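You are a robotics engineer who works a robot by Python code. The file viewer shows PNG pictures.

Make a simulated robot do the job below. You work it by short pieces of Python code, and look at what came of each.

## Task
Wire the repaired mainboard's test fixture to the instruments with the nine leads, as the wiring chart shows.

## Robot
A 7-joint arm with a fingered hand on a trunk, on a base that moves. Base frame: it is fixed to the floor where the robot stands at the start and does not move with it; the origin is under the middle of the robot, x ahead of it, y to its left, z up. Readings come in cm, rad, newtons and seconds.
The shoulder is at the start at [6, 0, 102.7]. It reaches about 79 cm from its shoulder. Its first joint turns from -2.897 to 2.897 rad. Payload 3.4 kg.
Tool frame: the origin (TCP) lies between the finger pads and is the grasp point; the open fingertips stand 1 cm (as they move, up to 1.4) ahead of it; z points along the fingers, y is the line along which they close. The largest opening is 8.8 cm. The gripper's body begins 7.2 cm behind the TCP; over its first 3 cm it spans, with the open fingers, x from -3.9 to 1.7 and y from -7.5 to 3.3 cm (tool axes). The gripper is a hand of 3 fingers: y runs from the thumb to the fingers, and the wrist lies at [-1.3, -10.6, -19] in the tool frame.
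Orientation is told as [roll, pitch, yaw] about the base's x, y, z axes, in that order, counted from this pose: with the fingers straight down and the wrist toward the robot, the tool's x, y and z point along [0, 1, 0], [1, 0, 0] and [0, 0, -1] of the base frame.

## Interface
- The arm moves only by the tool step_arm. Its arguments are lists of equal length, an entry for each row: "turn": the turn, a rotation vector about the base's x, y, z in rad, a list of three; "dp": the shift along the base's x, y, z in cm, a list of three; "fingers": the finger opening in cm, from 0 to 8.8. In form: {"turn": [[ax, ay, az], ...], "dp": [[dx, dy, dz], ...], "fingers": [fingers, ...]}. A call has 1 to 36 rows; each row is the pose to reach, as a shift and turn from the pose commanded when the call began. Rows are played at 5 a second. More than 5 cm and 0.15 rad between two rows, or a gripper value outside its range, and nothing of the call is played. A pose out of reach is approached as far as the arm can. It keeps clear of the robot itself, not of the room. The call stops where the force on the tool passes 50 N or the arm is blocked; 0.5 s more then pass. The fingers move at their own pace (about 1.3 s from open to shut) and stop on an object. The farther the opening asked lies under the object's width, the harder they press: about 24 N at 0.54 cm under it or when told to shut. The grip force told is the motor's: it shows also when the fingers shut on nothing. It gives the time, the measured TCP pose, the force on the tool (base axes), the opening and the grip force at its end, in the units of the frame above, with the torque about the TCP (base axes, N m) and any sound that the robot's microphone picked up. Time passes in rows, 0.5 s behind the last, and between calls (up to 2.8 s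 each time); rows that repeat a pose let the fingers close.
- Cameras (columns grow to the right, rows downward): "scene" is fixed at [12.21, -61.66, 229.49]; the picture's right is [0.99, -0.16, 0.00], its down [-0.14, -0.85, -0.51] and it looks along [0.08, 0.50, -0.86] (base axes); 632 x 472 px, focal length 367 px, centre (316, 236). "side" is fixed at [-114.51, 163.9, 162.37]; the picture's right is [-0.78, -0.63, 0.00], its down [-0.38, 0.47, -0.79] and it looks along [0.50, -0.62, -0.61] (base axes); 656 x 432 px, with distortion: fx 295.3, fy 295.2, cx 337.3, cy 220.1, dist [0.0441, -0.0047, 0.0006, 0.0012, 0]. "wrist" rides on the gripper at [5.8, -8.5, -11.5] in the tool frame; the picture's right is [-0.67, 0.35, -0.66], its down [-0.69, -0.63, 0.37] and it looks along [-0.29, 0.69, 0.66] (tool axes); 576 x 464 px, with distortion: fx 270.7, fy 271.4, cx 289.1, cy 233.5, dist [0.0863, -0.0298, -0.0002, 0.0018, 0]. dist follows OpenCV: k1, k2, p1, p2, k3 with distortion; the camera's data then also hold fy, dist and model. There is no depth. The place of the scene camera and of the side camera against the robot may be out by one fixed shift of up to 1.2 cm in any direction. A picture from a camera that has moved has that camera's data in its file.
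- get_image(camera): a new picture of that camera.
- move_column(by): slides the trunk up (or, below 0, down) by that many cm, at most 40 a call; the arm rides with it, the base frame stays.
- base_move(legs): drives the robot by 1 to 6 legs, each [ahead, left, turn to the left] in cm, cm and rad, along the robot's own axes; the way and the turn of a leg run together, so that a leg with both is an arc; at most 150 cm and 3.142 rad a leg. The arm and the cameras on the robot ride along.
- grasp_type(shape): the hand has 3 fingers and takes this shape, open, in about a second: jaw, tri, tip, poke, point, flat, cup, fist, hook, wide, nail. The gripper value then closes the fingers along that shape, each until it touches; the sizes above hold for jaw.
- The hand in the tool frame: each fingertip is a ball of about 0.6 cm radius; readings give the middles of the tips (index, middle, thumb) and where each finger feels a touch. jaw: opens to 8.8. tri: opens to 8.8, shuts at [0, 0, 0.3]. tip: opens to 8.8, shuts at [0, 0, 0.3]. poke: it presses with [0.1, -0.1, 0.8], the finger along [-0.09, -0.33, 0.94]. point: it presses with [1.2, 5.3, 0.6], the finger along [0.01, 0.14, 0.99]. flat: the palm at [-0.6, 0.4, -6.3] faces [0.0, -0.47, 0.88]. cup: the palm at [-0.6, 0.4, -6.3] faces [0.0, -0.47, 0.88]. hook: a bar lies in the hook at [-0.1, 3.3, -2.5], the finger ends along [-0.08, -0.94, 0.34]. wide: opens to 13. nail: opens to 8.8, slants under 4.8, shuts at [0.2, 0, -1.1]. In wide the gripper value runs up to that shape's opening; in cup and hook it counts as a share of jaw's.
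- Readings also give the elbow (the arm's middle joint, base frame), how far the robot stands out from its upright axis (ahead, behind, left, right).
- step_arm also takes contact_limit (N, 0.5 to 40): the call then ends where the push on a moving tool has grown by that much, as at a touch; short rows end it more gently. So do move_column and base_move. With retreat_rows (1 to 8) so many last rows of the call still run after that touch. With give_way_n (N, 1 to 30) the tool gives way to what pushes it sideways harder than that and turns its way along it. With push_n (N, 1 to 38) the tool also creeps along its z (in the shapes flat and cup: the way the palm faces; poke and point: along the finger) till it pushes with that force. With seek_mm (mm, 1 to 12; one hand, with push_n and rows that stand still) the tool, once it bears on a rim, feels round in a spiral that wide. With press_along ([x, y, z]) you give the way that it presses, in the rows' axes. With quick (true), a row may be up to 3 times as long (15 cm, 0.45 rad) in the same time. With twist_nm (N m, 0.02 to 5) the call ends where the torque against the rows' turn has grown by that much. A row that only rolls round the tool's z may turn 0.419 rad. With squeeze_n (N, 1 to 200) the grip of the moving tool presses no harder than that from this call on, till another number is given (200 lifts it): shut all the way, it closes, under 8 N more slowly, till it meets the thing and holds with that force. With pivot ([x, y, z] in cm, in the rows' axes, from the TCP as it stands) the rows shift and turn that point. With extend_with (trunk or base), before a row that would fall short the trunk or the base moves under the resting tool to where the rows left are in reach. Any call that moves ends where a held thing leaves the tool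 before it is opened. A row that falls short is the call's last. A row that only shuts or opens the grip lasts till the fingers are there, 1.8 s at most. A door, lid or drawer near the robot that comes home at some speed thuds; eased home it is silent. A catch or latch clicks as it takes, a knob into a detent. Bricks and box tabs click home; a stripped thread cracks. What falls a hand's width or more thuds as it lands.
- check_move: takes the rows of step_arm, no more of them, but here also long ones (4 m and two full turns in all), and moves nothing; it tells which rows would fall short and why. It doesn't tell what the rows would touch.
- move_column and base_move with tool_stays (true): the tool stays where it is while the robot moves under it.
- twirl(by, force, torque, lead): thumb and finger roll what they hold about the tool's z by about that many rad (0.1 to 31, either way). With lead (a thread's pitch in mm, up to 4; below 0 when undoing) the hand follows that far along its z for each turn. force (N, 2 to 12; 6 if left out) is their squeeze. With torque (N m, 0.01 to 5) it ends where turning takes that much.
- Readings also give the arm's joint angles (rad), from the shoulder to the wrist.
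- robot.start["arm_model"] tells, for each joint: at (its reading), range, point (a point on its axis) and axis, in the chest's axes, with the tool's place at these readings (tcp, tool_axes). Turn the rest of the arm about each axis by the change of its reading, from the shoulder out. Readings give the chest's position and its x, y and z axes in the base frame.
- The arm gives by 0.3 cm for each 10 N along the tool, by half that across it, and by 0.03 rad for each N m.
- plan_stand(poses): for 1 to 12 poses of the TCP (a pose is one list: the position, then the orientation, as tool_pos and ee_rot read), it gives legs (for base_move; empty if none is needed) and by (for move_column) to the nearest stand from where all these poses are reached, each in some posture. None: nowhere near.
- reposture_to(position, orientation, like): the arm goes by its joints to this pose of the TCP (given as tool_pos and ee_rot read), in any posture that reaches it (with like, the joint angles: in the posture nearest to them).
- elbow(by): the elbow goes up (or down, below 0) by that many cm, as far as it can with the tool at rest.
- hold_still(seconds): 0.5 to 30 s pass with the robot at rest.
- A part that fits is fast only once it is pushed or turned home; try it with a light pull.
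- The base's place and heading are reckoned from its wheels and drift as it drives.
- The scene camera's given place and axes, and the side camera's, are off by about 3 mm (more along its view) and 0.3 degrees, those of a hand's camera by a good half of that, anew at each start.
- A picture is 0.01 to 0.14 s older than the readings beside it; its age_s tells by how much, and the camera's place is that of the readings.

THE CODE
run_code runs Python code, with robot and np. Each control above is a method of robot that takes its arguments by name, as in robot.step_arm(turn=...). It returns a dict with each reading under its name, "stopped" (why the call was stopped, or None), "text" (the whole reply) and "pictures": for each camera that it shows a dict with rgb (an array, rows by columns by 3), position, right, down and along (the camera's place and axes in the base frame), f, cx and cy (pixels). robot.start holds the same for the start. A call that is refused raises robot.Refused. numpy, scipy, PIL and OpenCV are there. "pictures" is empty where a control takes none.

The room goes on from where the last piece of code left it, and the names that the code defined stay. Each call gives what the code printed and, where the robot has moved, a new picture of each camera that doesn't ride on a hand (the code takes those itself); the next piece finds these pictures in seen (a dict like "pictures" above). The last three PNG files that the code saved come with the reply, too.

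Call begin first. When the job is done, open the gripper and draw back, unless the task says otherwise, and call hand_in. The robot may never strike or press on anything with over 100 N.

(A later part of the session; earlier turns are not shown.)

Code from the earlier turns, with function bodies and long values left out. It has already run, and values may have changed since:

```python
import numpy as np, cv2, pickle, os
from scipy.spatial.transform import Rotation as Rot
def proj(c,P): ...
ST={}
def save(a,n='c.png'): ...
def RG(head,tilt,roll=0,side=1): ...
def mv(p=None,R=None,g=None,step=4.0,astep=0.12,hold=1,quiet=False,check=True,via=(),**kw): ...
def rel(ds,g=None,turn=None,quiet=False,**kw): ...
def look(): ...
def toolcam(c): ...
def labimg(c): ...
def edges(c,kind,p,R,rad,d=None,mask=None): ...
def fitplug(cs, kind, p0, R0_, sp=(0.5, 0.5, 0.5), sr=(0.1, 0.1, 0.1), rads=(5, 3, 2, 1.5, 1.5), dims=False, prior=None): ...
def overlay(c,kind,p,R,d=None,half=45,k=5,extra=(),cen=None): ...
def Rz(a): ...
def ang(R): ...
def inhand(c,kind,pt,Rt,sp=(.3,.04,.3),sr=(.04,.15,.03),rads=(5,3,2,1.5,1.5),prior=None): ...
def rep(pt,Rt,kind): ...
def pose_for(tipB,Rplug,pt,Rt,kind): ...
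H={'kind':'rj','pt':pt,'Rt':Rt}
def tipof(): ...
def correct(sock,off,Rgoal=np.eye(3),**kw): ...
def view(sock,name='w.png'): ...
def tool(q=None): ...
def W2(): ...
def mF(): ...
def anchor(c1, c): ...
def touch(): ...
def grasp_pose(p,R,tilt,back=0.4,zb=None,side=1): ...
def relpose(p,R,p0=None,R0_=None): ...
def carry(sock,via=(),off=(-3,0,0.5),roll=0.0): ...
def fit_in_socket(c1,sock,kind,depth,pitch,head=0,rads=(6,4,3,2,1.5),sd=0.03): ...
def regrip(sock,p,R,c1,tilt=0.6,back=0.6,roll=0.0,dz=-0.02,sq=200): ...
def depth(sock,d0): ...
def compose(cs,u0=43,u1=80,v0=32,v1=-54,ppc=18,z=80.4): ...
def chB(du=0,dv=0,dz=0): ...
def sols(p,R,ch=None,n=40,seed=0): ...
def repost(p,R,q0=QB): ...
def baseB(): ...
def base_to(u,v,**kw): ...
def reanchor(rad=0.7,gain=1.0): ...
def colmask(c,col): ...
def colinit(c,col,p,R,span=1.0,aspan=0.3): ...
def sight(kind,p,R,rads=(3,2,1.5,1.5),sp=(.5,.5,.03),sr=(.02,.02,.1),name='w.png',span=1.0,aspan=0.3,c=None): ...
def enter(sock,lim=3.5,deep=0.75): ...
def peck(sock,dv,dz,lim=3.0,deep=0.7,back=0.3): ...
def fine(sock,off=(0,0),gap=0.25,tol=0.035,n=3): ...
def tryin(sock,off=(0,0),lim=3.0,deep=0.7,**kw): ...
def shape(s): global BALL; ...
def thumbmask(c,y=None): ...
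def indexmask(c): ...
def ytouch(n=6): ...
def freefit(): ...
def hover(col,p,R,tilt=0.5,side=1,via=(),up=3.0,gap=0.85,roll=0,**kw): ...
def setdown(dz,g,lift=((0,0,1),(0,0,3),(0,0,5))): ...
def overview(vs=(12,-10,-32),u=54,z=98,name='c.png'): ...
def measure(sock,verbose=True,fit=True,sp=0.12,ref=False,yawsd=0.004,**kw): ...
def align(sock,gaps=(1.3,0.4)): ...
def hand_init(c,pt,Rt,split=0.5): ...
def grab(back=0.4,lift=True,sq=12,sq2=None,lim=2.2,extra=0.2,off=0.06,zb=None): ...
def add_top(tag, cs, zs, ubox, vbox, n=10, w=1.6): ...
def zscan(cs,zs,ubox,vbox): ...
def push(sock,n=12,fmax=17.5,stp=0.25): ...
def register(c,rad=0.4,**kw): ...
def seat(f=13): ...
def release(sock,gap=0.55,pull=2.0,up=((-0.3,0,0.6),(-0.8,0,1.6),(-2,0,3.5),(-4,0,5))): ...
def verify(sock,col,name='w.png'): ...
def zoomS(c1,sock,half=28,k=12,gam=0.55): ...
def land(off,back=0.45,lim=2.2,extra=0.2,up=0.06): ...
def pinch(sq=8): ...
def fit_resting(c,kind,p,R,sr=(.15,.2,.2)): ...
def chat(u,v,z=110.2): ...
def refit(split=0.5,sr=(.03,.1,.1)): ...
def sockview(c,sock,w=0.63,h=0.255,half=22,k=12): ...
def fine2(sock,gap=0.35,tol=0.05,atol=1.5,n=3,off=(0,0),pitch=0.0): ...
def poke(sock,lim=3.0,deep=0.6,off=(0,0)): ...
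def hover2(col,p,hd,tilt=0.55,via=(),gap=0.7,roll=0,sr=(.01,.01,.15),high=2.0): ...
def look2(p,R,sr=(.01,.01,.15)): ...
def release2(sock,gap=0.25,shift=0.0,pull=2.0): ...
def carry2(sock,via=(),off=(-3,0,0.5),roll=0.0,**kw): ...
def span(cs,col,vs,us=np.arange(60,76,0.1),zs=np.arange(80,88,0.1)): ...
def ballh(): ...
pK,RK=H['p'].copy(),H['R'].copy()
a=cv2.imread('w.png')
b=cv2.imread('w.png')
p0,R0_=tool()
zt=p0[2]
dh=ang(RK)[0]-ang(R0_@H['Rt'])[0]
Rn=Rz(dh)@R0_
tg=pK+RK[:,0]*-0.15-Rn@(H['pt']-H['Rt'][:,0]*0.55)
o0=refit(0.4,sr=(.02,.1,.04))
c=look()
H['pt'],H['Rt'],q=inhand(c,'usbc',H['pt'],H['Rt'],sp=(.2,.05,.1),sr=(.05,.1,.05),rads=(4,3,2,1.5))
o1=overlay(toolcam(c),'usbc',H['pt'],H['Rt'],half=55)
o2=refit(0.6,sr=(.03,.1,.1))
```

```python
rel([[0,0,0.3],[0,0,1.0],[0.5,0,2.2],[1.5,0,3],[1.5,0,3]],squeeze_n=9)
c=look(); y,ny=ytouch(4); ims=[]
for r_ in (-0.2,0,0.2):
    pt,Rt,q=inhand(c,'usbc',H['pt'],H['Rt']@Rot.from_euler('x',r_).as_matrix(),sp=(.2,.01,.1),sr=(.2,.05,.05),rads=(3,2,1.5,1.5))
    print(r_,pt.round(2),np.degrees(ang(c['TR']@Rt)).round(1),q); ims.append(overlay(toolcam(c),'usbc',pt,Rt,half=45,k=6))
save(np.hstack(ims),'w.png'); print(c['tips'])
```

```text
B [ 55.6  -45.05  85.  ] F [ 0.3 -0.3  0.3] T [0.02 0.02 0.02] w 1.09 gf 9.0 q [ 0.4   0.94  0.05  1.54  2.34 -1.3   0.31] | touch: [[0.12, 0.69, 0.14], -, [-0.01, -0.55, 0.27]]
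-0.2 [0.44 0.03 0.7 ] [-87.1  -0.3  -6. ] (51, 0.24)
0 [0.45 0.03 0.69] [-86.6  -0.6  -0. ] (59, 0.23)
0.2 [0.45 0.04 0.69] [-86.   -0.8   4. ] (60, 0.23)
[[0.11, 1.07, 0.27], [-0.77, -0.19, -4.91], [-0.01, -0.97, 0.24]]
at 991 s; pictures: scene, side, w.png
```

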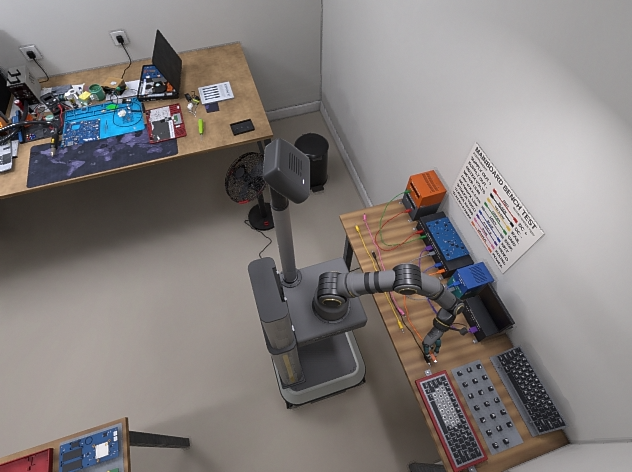

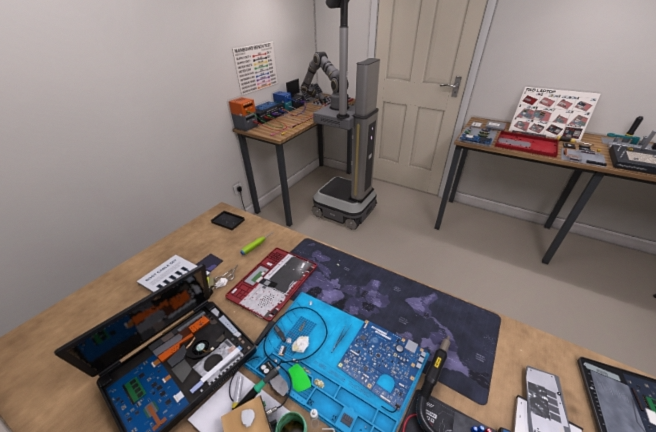

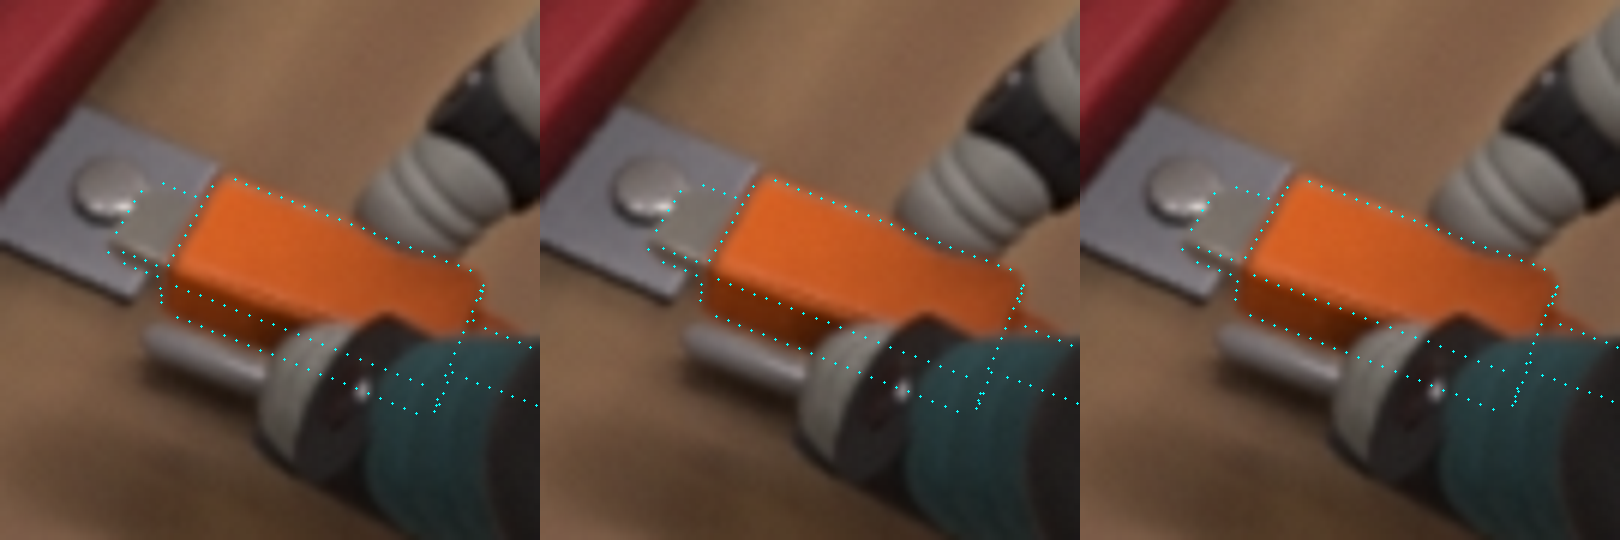

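```python
from scipy.ndimage import map_coordinates
def profile(c,p,R,xs=(0.6,0.75,0.9,1.05)):
    # brightness across the body, from the near lower edge to the far upper edge
    out=[]
    for x in xs:
        a=proj(c,p+R@[x,0.62,-0.3]); b=proj(c,p+R@[x,-0.62,0.3]); t=np.linspace(-0.25,1.25,151)
        uv=a+(b-a)*t[:,None]; out.append(np.stack([map_coordinates(c['rgb'][...,k].astype(float),[uv[:,1],uv[:,0]],order=3) for k in range(3)],-1))
    return t,np.mean(out,0)
H['pt'],H['Rt']=pt,Rt
R_=c['TR']@Rt; p_=c['TP']+c['TR']@pt
import matplotlib
```

```text
Traceback (most recent call last):
  File "code168", line 11, in <module>
    import matplotlib
ModuleNotFoundError: No module named 'matplotlib'
at 991 s; pictures: none, as the robot has not moved
```

```python
co=H['c_open']; co['pmask']=thumbmask(co)
pf,Rf,d_,q_=fitplug([co],'usbc',H['p'],H['R'],sp=(.3,.3,.02),sr=(.005,.005,.05),rads=(4,3,2,1.5))
for nm,(c_,pp,RR) in (('flat',(co,pf,Rf)),('held',(c,p_,R_))):
    t,pr=profile(c_,pp,RR); vd=RR.T@(c_['position']-pp); print(nm,'view angle',np.degrees(np.arctan2(vd[1],vd[2])).round(1),'roll',np.degrees(ang(RR)[2]).round(1))
    print(' R',pr[::5,0].round().astype(int).tolist()); print(' B',pr[::5,2].round().astype(int).tolist())
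    sat=(pr[:,0]-pr[:,2])/pr[:,0]; g=np.gradient(pr[:,0]); gs=np.gradient(sat)
    i0=gs[:45].argmax(); i1=35+g[35:90].argmax(); i2=100+gs[100:].argmin(); print(' edges',t[[i0,i1,i2]].round(3),'share',round((i1-i0)/(i2-i0),3))
for ph in (30,33,36,39,42,45): a=np.radians(ph); print(ph,round(.6*np.sin(a)/(.6*np.sin(a)+1.24*np.cos(a)),3))
```

```text
flat view angle 31.6 roll -0.2
 R [100, 93, 84, 69, 58, 44, 47, 54, 69, 113, 157, 190, 197, 197, 197, 198, 198, 199, 200, 200, 200, 200, 199, 196, 186, 156, 123, 114, 114, 114, 114]
 B [59, 56, 51, 40, 28, 8, 4, 3, 0, 13, 32, 47, 43, 39, 39, 39, 38, 39, 39, 39, 39, 39, 38, 40, 48, 55, 58, 63, 65, 65, 65]
 edges [-0.02  0.2   1.04] share 0.208
held view angle 36.9 roll 4.0
 R [88, 112, 127, 124, 114, 99, 97, 102, 105, 106, 123, 164, 191, 206, 205, 206, 207, 208, 208, 208, 209, 208, 207, 206, 200, 180, 141, 127, 125, 126, 126]
 B [79, 105, 119, 104, 72, 31, 12, 9, 10, 7, 8, 29, 42, 48, 39, 36, 35, 35, 36, 35, 35, 35, 34, 35, 45, 62, 63, 68, 70, 71, 72]
 edges [-0.01  0.28  0.98] share 0.293
30 0.218
33 0.239
36 0.26
39 0.282
42 0.303
45 0.326
at 991 s; pictures: none, as the robot has not moved
```

```python
def rollfix(gain=1.0):
    c=look(); R_=c['TR']@H['Rt']; p_=c['TP']+c['TR']@H['pt']
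    t,pr=profile(c,p_,R_); vd=R_.T@(c['position']-p_); ph=np.arctan2(vd[1],vd[2])
    sat=(pr[:,0]-pr[:,2])/pr[:,0]; g=np.gradient(pr[:,0]); gs=np.gradient(sat)
    i0=gs[:45].argmax(); i1=38+g[38:80].argmax(); i2=105+gs[105:].argmin(); sh=(i1-i0)/(i2-i0)+0.02
    d=np.arctan(sh/(1-sh)*1.24/0.6)-ph; print(' share',round(sh,3),t[[i0,i1,i2]].round(2),'roll change',round(np.degrees(d),1))
    H['Rt']=H['Rt']@Rot.from_euler('x',d*gain).as_matrix()
rollfix(); refit(0.5,sr=(.005,.05,.05)); print(ballh())
carry2('sPOWER',via=[([59,-44.5,86.5],RG(-1.15,0.6)),([65,-42,88],RG(-0.55,0.6)),([69.5,-38,87.5],RG(-0.1,0.6))],off=(-2.0,0,0.5))
refit(0.5,sr=(.005,.1,.1)); rollfix()
measure('sPOWER',ref=True,yawsd=0.02,sp=0.2); view('sPOWER'); print(ballh())
```

```text
share 0.313 [-0.01  0.28  0.98] roll change 6.4
 in tool [0.426 0.046 0.74 ] axis [ 0.829 -0.057  0.556] | bench tip [ 55.758 -47.843  84.71 ] head/pitch/roll deg [-85.   -1.7  10.3]
(59, 0.5) touch [0.06  0.075] [[0.11, 1.07, 0.27], [-0.77, -0.19, -4.91], [-0.01, -0.97, 0.24]]
(0.11, -0.6)
 B [ 72.55 -36.94  85.27] F [ 0.3 -0.7  1.2] T [ 0.    0.02 -0.02] w 1.08 gf 8.6 q [ 0.17  0.83  0.    1.86  1.22 -0.77  0.22] | mean force: [1.09, 0.18, -0.15] ; touch: [[0.09, 0.71, 0.3], -, [-0.05, -0.59, 0.22]]
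 in tool [0.489 0.063 0.67 ] axis [ 0.884 -0.036  0.466] | bench tip [ 75.334 -37.096  85.228] head/pitch/roll deg [-0.1 -6.1 -0.1]
(53, 0.28) touch [0.06  0.086] [[0.11, 1.07, 0.27], [-0.77, -0.19, -4.91], [0.14, -1.05, 0.22]]
 share 0.289 [-0.04  0.25  1.04] roll change -3.0
 tip [-2.03 -0.09  0.71] hpr [ 0.1 -5.6 -3.2] (60, 0.36) lm 8 d [-0.06 -0.   -0.06] pt [0.49 0.04 0.65] ax [ 0.88  -0.042  0.473] w 1.08 gf 8.6
(0.07, -0.6)
at 996 s; pictures: scene, side, w.png
```

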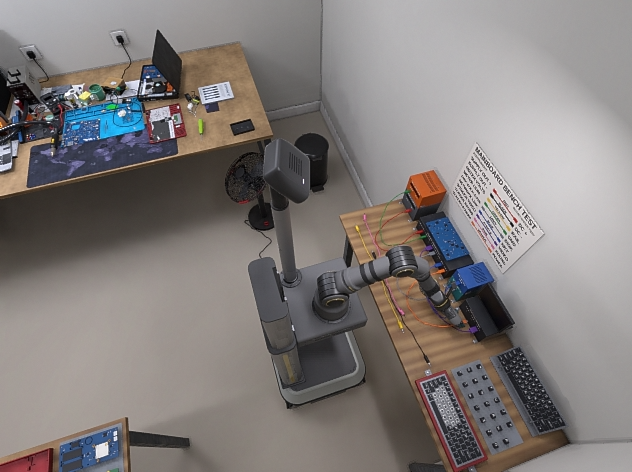

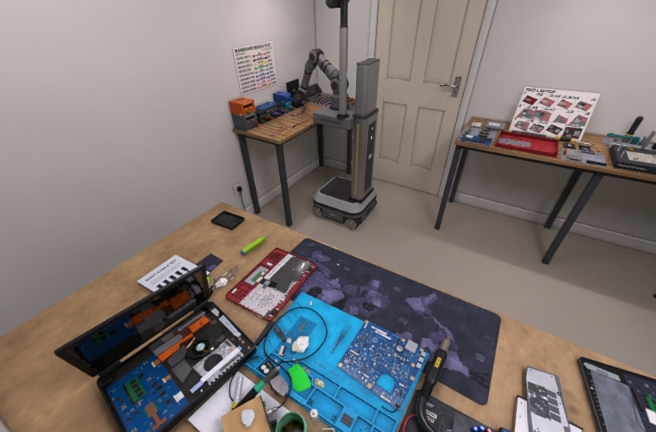

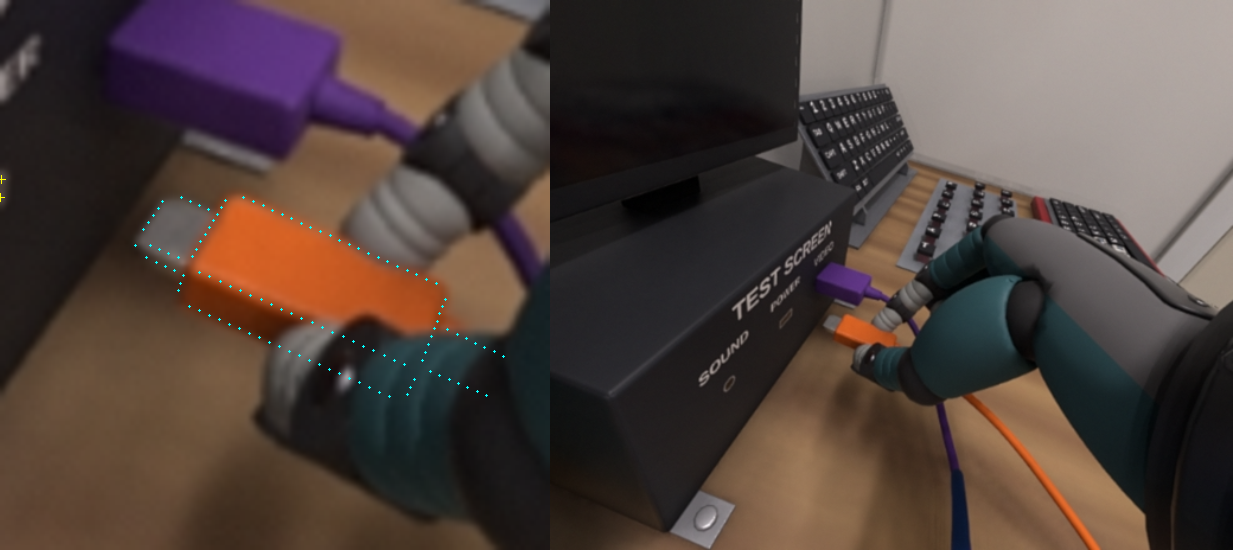

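```python
correct('sPOWER',[-0.9,0,0],Rot.from_euler('y',0.01).as_matrix(),contact_limit=3); rollfix(0.5); measure('sPOWER',yawsd=0.01)
fine2('sPOWER',gap=0.4,pitch=0.5); view('sPOWER','v.png')
d=poke('sPOWER',lim=3.0,deep=0.45); print(d,mF().round(1))
```

```text
share 0.27 [0.   0.27 1.08] roll change -2.5
 tip [-0.87  0.08  0.01] hpr [-0.1  0.1 -1.4] (59, 0.23) lm 8 d [ 0.02 -0.05 -0.05] pt [0.5  0.03 0.63] ax [ 0.883 -0.041  0.467] w 1.08 gf 8.9
 tip [-0.39 -0.   -0.  ] hpr [-0.1 -0.2 -0.4] (54, 0.29) lm 8 d [ 0.06  0.02 -0.17] pt [0.5  0.03 0.63] ax [ 0.886 -0.04   0.461] w 1.08 gf 8.9
 B [ 74.68 -36.69  84.97] F [-1.4  0.  -0.6] T [ 0.    0.01 -0.01] w 1.07 gf 8.7 q [ 0.22  0.87  0.05  1.69  1.51 -0.7  -0.17] | touch: [[0.1, 0.74, 0.3], -, [-0.01, -0.57, 0.29]] ; stopped in row 8: the force on the tool changed by as much as was asked; the commanded pose now lies on the row's line, as far along as the tool got
 tip [0.07 0.01 0.09] hpr [-0.2 -1.1 -0.4] (52, 0.23) lm 5 d [-0.01 -0.16 -0.19] pt [0.46 0.05 0.58] ax [ 0.898 -0.037  0.438] w 1.07 gf 8.7
0.06992777772472891 [-1.4  0.  -0.6]
at 1000 s; pictures: scene, side, v.png, w.png, z.png
```

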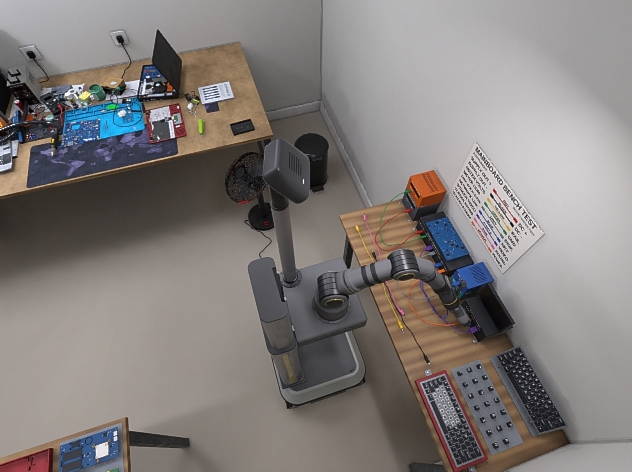

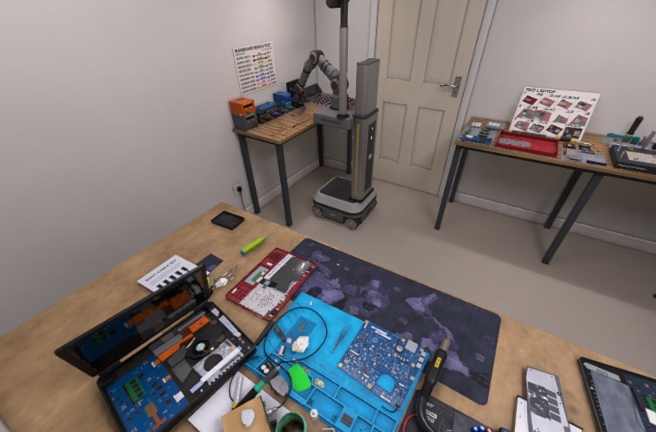

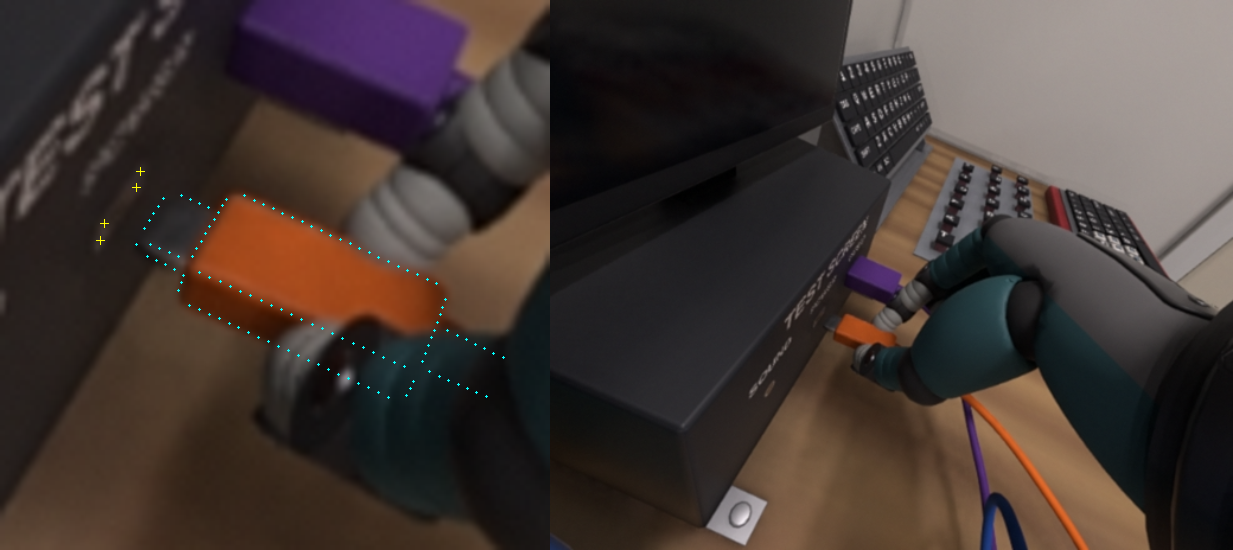

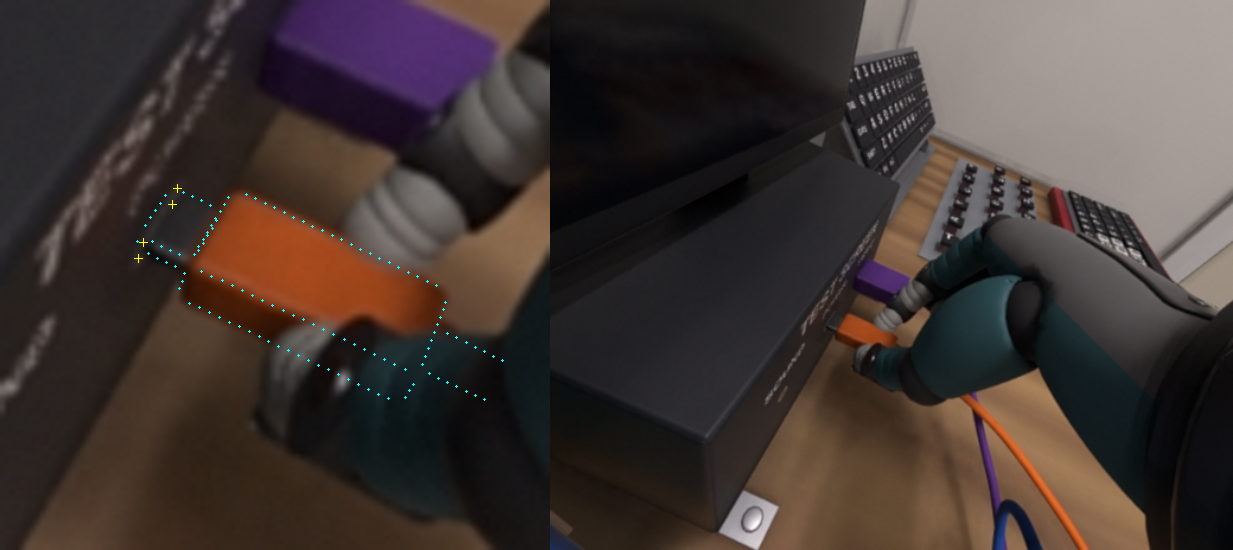

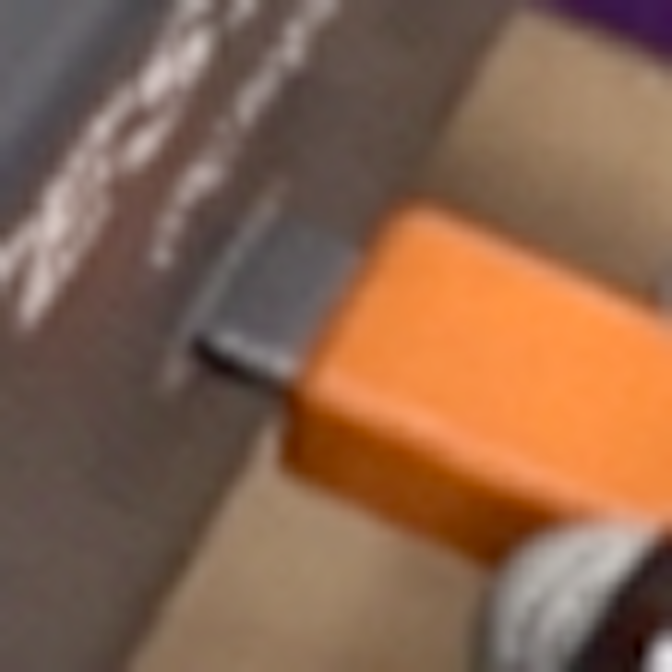

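```python
for sq,stp in ((12,0.15),(15,0.15),(18,0.15),(20,0.15)):
    rel([[stp/2,0,0],[stp,0,-0.01],[stp,0,-0.01]],squeeze_n=sq,quiet=True)
    print(' F',mF().round(1),ST['r'].get('touch'),ST['r'].get('heard'),end=''); measure('sPOWER',sr=(.01,.05,.02))
    t=ST['r'].get('touch')
    if abs(t[0][0]-t[2][0])>0.35: break
view('sPOWER'); save(zoomS(H['c'],'sPOWER'),'z.png')
```

```text
F [-3.1  0.1  0. ] [[0.14, 0.65, 0.18], None, [0.0, -0.65, 0.29]] None tip [0.16 0.01 0.13] hpr [-0.2 -1.6 -0.4] (57, 0.3) lm 0 d [ 0.03 -0.01 -0.12] pt [0.41 0.03 0.56] ax [ 0.902 -0.037  0.43 ] w 1.07 gf 12.3
 F [-5.5 -0.1  0.2] [[0.0, 0.73, 0.29], None, [0.04, -0.57, 0.21]] None tip [0.18 0.01 0.13] hpr [-0.3 -0.8 -0.5] (55, 0.42) lm 0 d [ 0.03 -0.01 -0.12] pt [0.39 0.04 0.52] ax [ 0.896 -0.038  0.443] w 0.93 gf 14.9
 F [-6.5 -2.1  0.6] [[0.15, 0.83, 0.31], None, [-0.16, -0.52, 0.2]] None tip [ 0.14 -0.1   0.04] hpr [-0.5  0.1 -0.5] (43, 0.39) lm 5 d [-0.01 -0.08 -0.14] pt [0.33 0.05 0.53] ax [ 0.889 -0.04   0.457] w 0.91 gf 18.3
 F [-8.4 -0.4  0.4] [[0.07, 0.81, 0.33], None, [-0.08, -0.5, 0.27]] None tip [ 0.21 -0.08 -0.01] hpr [-0.3  0.9 -0.6] (46, 0.45) lm 4 d [ 0.09 -0.13 -0.29] pt [0.3  0.07 0.48] ax [ 0.882 -0.042  0.469] w 0.96 gf 20.0
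at 1003 s; pictures: scene, side, w.png, z.png
```

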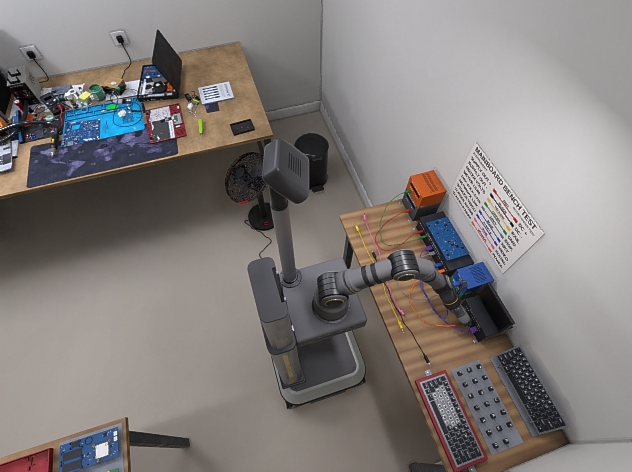

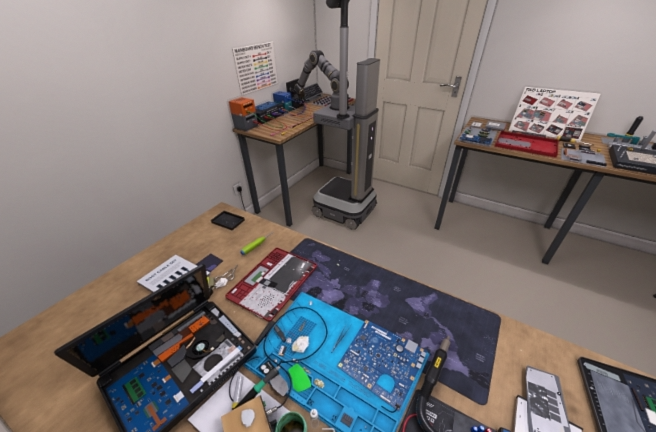

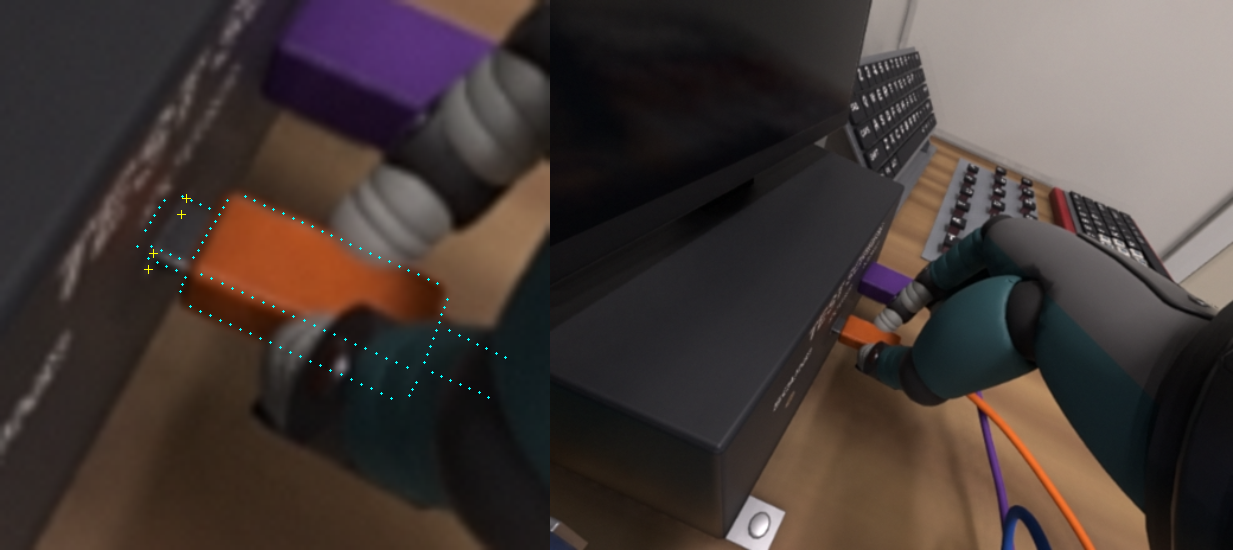

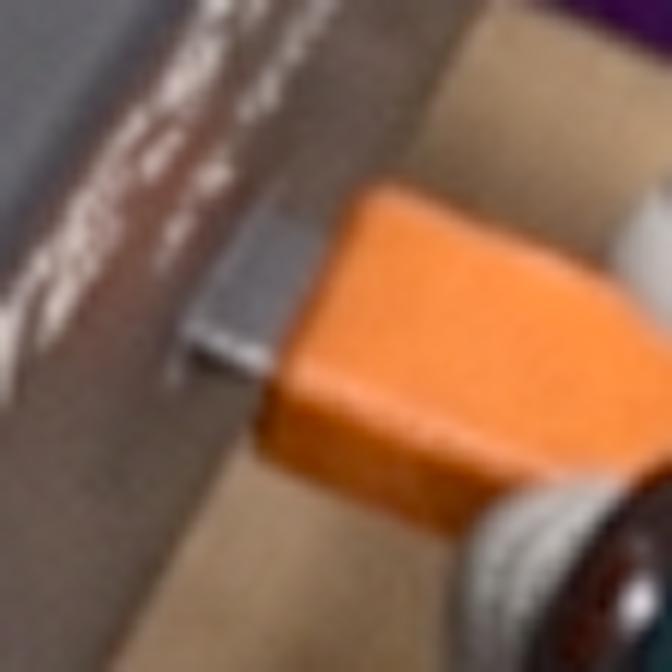

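```python
rel([[0,0,0]],squeeze_n=200,quiet=True)
s=push('sPOWER',n=6,stp=0.17)
if s:
    seat(12.5); release('sPOWER',gap=0.55); verify('sPOWER','orange','v.png')
```

```text
F [-9.3 -0.7  0.3] [[0.02, 0.68, 0.34], None, [-0.12, -0.62, 0.1]] []  tip [ 0.27 -0.15 -0.1 ] hpr [-0.3  1.7 -0.6] (47, 0.29) lm 4 d [-0.02 -0.03 -0.13] pt [0.27 0.06 0.49] ax [ 0.876 -0.043  0.48 ] w 0.9 gf 23.2
 F [-10.9  -0.5   0.8] [[-0.01, 0.76, 0.32], None, [-0.09, -0.58, 0.22]] []  tip [ 0.32 -0.16 -0.12] hpr [-0.3  2.8 -0.5] (43, 0.34) lm 4 d [ 0.03 -0.01 -0.09] pt [0.24 0.07 0.49] ax [ 0.867 -0.045  0.496] w 0.88 gf 24.1
 F [-10.4   0.1   0.3] [[0.06, 0.71, 0.34], None, [-0.05, -0.6, 0.1]] ['heard: snap']  tip [ 0.48  0.05 -0.  ] hpr [-0.1  1.9 -0.7] (45, 0.31) lm 0 d [ 0.03 -0.01 -0.12] pt [0.27 0.06 0.49] ax [ 0.874 -0.044  0.483] w 0.89 gf 24.1
 F [-13.1   0.6   0.1] [[0.09, 0.69, 0.33], None, [-0.01, -0.6, 0.2]] []  tip [ 0.49  0.04 -0.01] hpr [-0.2  0.7 -0.7] (44, 0.36) lm 0 d [ 0.03 -0.01 -0.12] pt [0.24 0.07 0.48] ax [ 0.885 -0.042  0.464] w 0.84 gf 23.9
 pull test [ 3.1  0.9 -0.6] None
 B [ 75.16 -36.84  84.79] F [-0.1  0.2  0.3] T [0.   0.03 0.02] w 1.96 gf 0.1 q [ 0.22  0.88  0.05  1.67  1.52 -0.7  -0.18] | mean force: [-0.12, 0.05, -0.02]
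 B [ 71.08 -36.75  89.87] F [ 0.3 -0.8  0.2] T [ 0.01 -0.02  0.01] w 1.96 gf 0.0 q [ 0.23  0.63  0.05  1.91  1.52 -0.68 -0.19] | 
register n 7 d [ 0.005 -0.037 -0.152] mrad [ 0.6 -0.1 -0.9]
 gap to the front -0.02 (96, 0.56)
at 1017 s; pictures: scene, side, w.png, v.png
```

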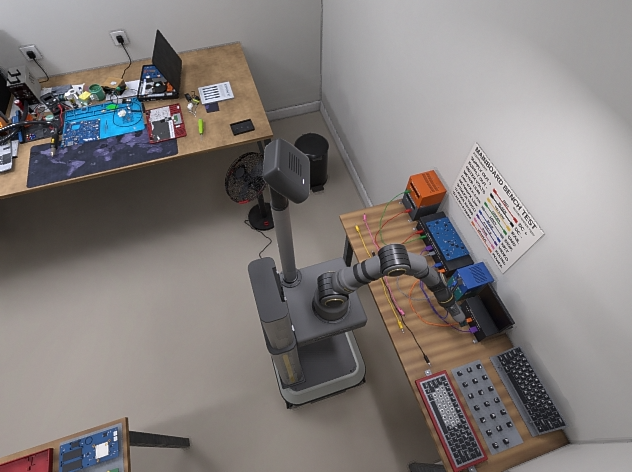

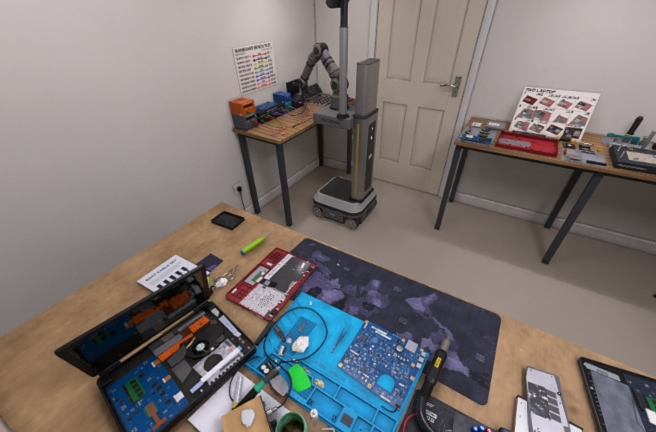

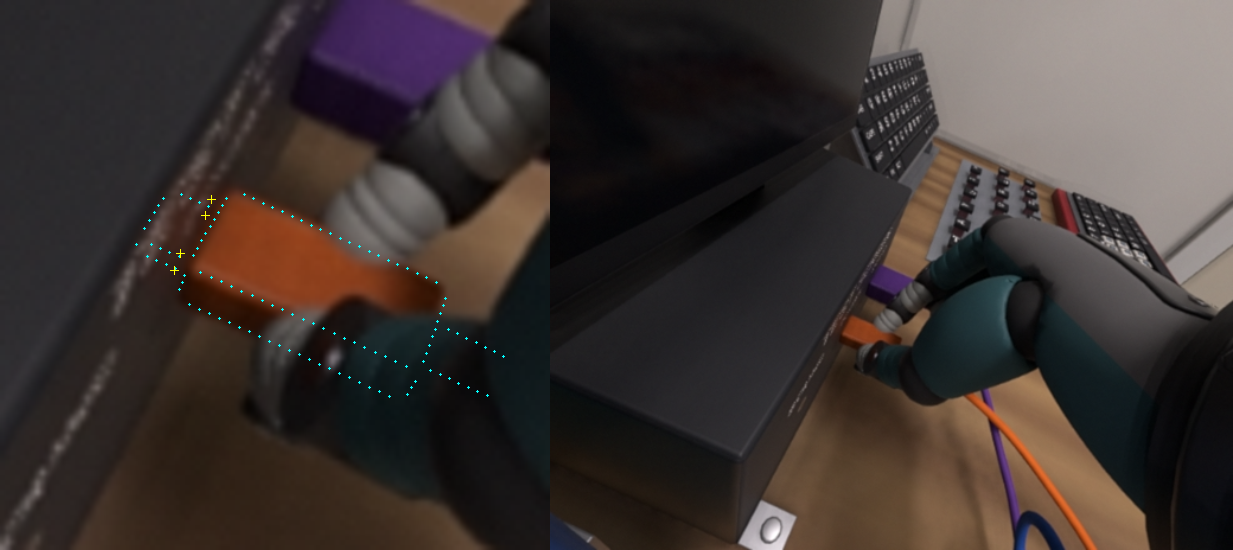

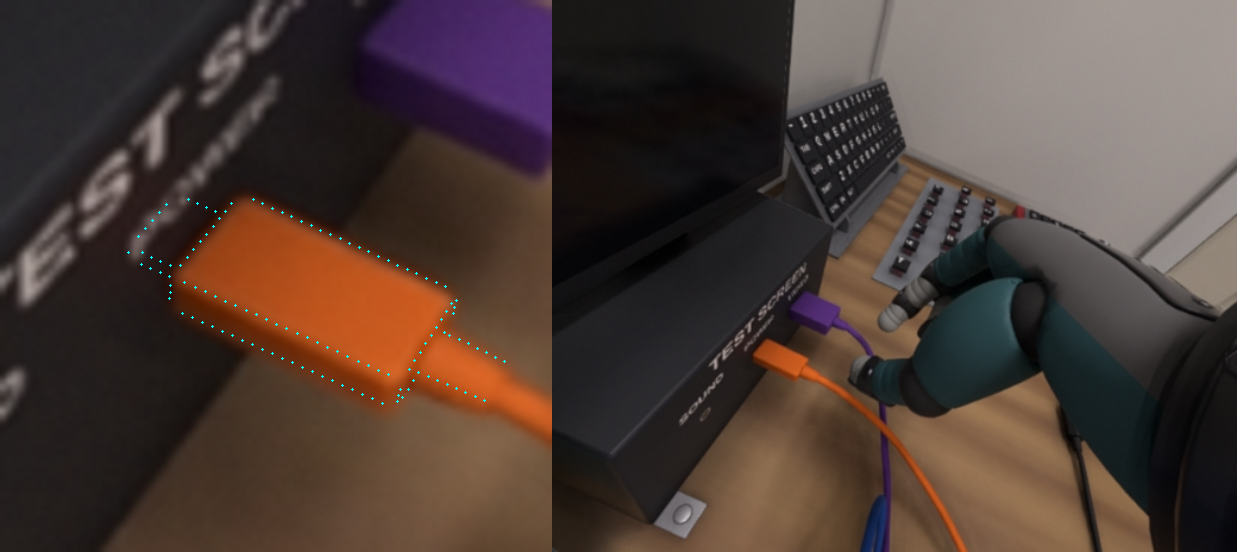

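```python
pics=[]
mv([60,-34,97],RG(0.3,0.2),via=[([66,-36,95],RG(0,0.5))],hold=2); pics.append(look())
base_to(12,-10); print(tool()[0].round(1)); reanchor(1.0); reanchor()
for p_,hd,t in(([53,-30,95],0.5,0.15),([53,-18,95],0.7,0.15),([55,-4,96],0.9,0.15),([55,8,96],1.0,0.15)):
    try:
        mv(p_,RG(hd,t),hold=2); pics.append(look())
    except Exception as e: print(p_,e)
save(compose(pics,v0=30,v1=-52,ppc=19),'top.png'); save(pics[1]['rgb'],'w.png')
```

```text
B [ 59.94 -33.98  96.89] F [-0.3  0.3 -0.4] T [-0.01 -0.01 -0.02] w 1.96 gf 0.1 q [ 0.4   0.08  0.11  2.29  2.04 -0.49 -1.16] | mean force: [-0.72, 0.52, -0.03]
 B [ 53.88 -27.69  97.08] F [-0.5 -1.   0. ] T [-0.01 -0.01  0.03] w 1.96 gf 0.2 q [ 0.4   0.08  0.11  2.29  2.04 -0.49 -1.16] | 
 base (array([ 12.055, -10.573]), np.float64(-5.1141282991301606e-05))
[ 53.9 -27.7  97.1]
register n 9 d [-0.056  0.049 -0.141] mrad [ 1.3 -1.2 -2.5]
register n 9 d [ 0.008  0.015 -0.005] mrad [ 0.9 -1.2 -1.5]
 B [ 52.91 -30.14  94.87] F [-0.8  0.7  0.1] T [0.03 0.04 0.  ] w 1.96 gf 0.0 q [ 0.48  0.12  0.04  2.31  1.89 -0.28 -1.31] | mean force: [0.12, 0.07, -0.15]
 B [ 53.25 -18.03  95.01] F [0.3 1.5 0.9] T [-0.04 -0.03 -0.04] w 1.96 gf 0.1 q [ 0.28 -0.    0.2   2.46  1.86 -0.37 -1.15] | mean force: [0.04, 0.14, 0.18]
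 B [54.89 -3.89 96.16] F [ 0.1 -0.  -0.1] T [-0.01 -0.01  0.  ] w 1.96 gf 0.1 q [ 0.05  0.05  0.41  2.35  2.02 -0.55 -1.14] | mean force: [0.41, 0.75, 0.26]
 B [54.83  7.91 95.81] F [ 0.4 -0.1 -0.3] T [-0.01  0.01 -0.02] w 1.96 gf 0.0 q [-0.15  0.25  0.55  2.15  2.   -0.76 -0.99] | mean force: [-0.13, 0.37, 0.08]
at 1026 s; pictures: scene, side, top.png, w.png
```

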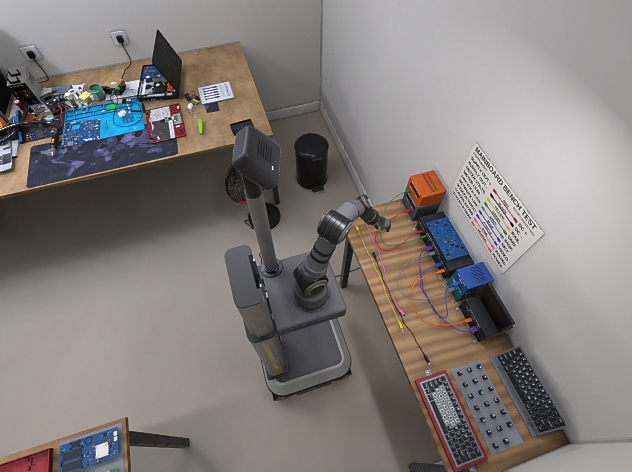

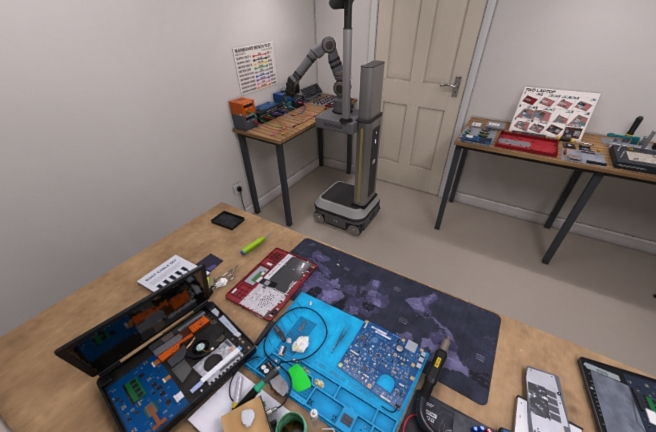

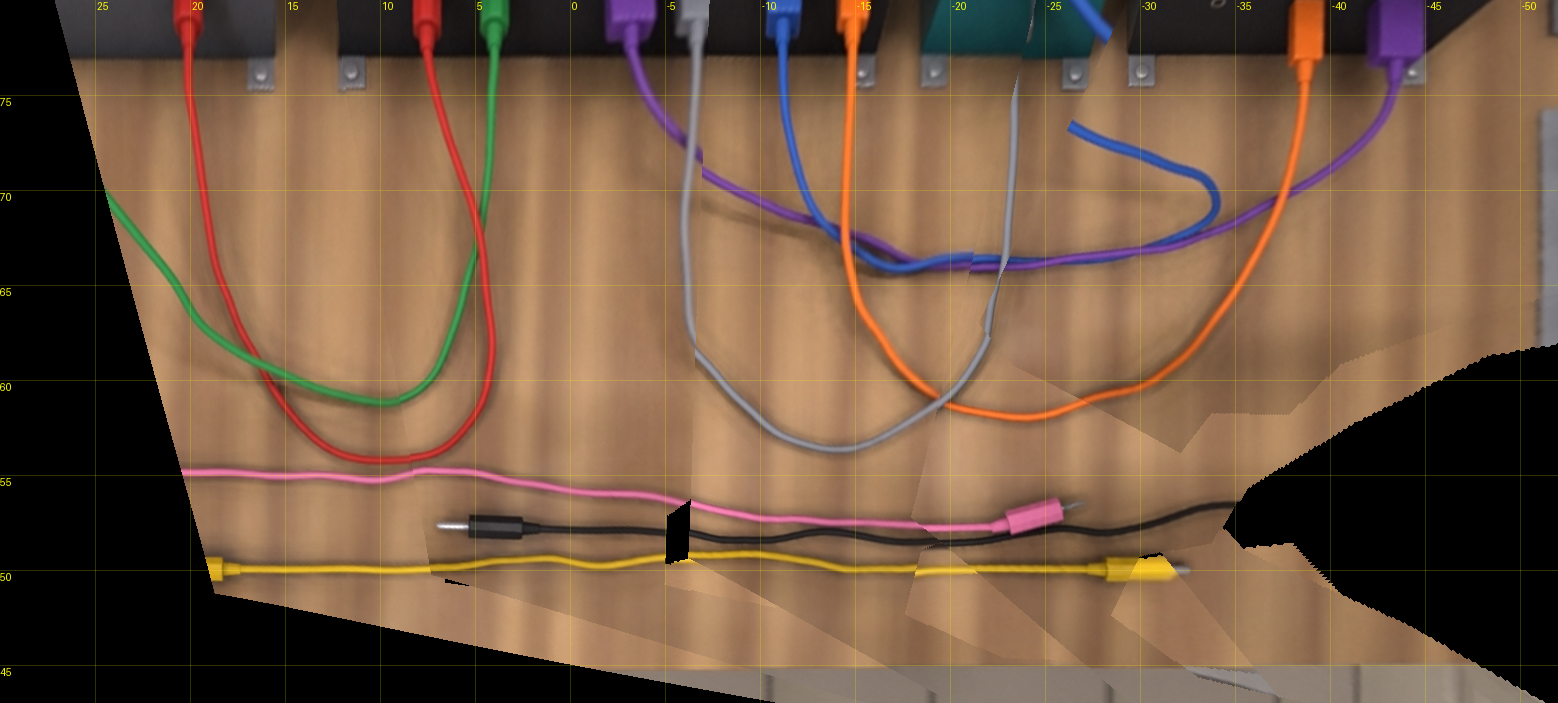

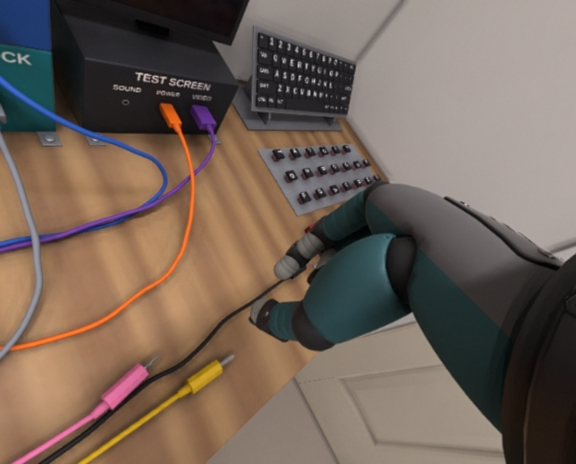

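```python
mv([54,-10,94],RG(0.2,0.35),hold=0,quiet=True)
hover('pink',[52.8,-24.3],np.radians(-73),tilt=0.6,gap=2.2,via=[([54,-20,92],RG(-0.6,0.5))])
print(H['p'],np.degrees(ang(H['R'])))
```

```text
B [ 52.21 -22.16  83.85] F [ 0.2  0.5 -0.4] T [0.01 0.01 0.  ] w 3.43 gf 0.2 q [ 0.04  0.88  0.12  1.72  2.4  -1.3   0.45] | mean force: [0.16, 0.46, -1.01]
 plug [ 52.86 -24.38  80.6 ] hpr [-75.2   0.1   0.1] (52, 0.18)
[ 52.86  -24.38   80.602] [-75.24    0.093   0.077]
at 1031 s; pictures: scene, side, w.png
```

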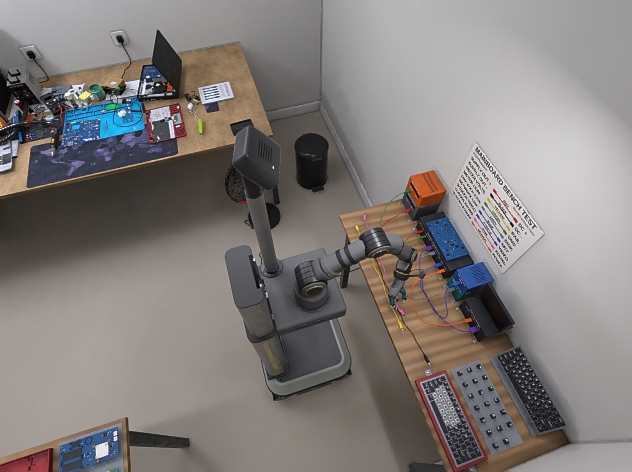

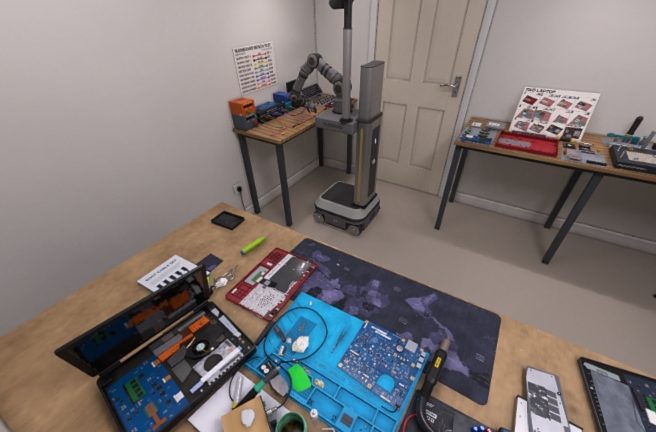

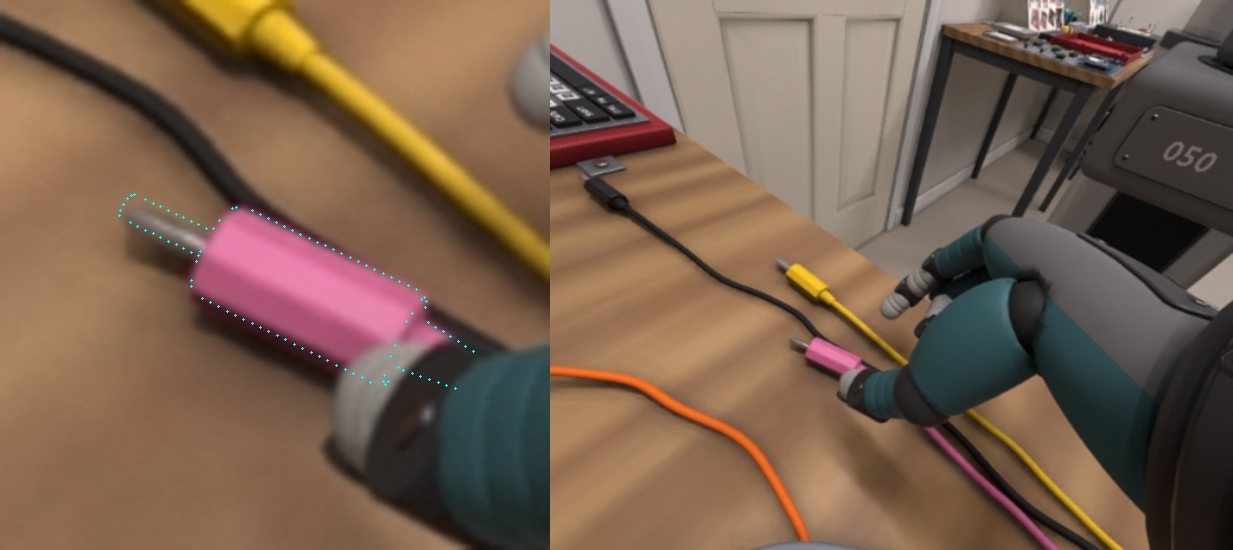

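```python
p,R=H['p'].copy(),H['R'].copy()
pg,Rg=grasp_pose(p,R,0.6,0.55,None,1); pg[2]=81.52
mv(pg+[0,0,1.2],Rg,g=1.9,hold=2,quiet=True)
mv(pg,Rg,hold=1,step=0.3,contact_limit=2)
n_=R[:,1]*[1,1,0]
rel([n_*0.3*i+[0,0,-0.04*max(0,i-3)] for i in range(1,10)],contact_limit=3)
rel([-n_*0.3+[0,0,0.6],-n_*0.3+[0,0,1.8],-n_*0.3-R[:,0]*1.5+[0,0,2.6],-n_*0.3-R[:,0]*1.5+[0,0,2.6],-n_*0.3-R[:,0]*1.5+[0,0,2.6]],quiet=True)
sight('jack',p+n_*2.2,R)
```

```text
B [ 52.6  -23.53  81.58] F [ 0.5  0.3 -0.3] T [-0.02 -0.02  0.01] w 1.81 gf 0.0 q [ 0.06  0.97  0.1   1.64  2.4  -1.28  0.47] | 
 B [ 55.25 -22.98  81.3 ] F [0.5 0.  0.6] T [-0.01 -0.01  0.01] w 1.9 gf 0.1 q [ 0.05  1.04  0.12  1.49  2.41 -1.35  0.43] | 
 plug [ 54.77 -24.19  80.6 ] hpr [-79.5   0.1   0.1] (57, 0.31)
at 1038 s; pictures: scene, side, w.png
```

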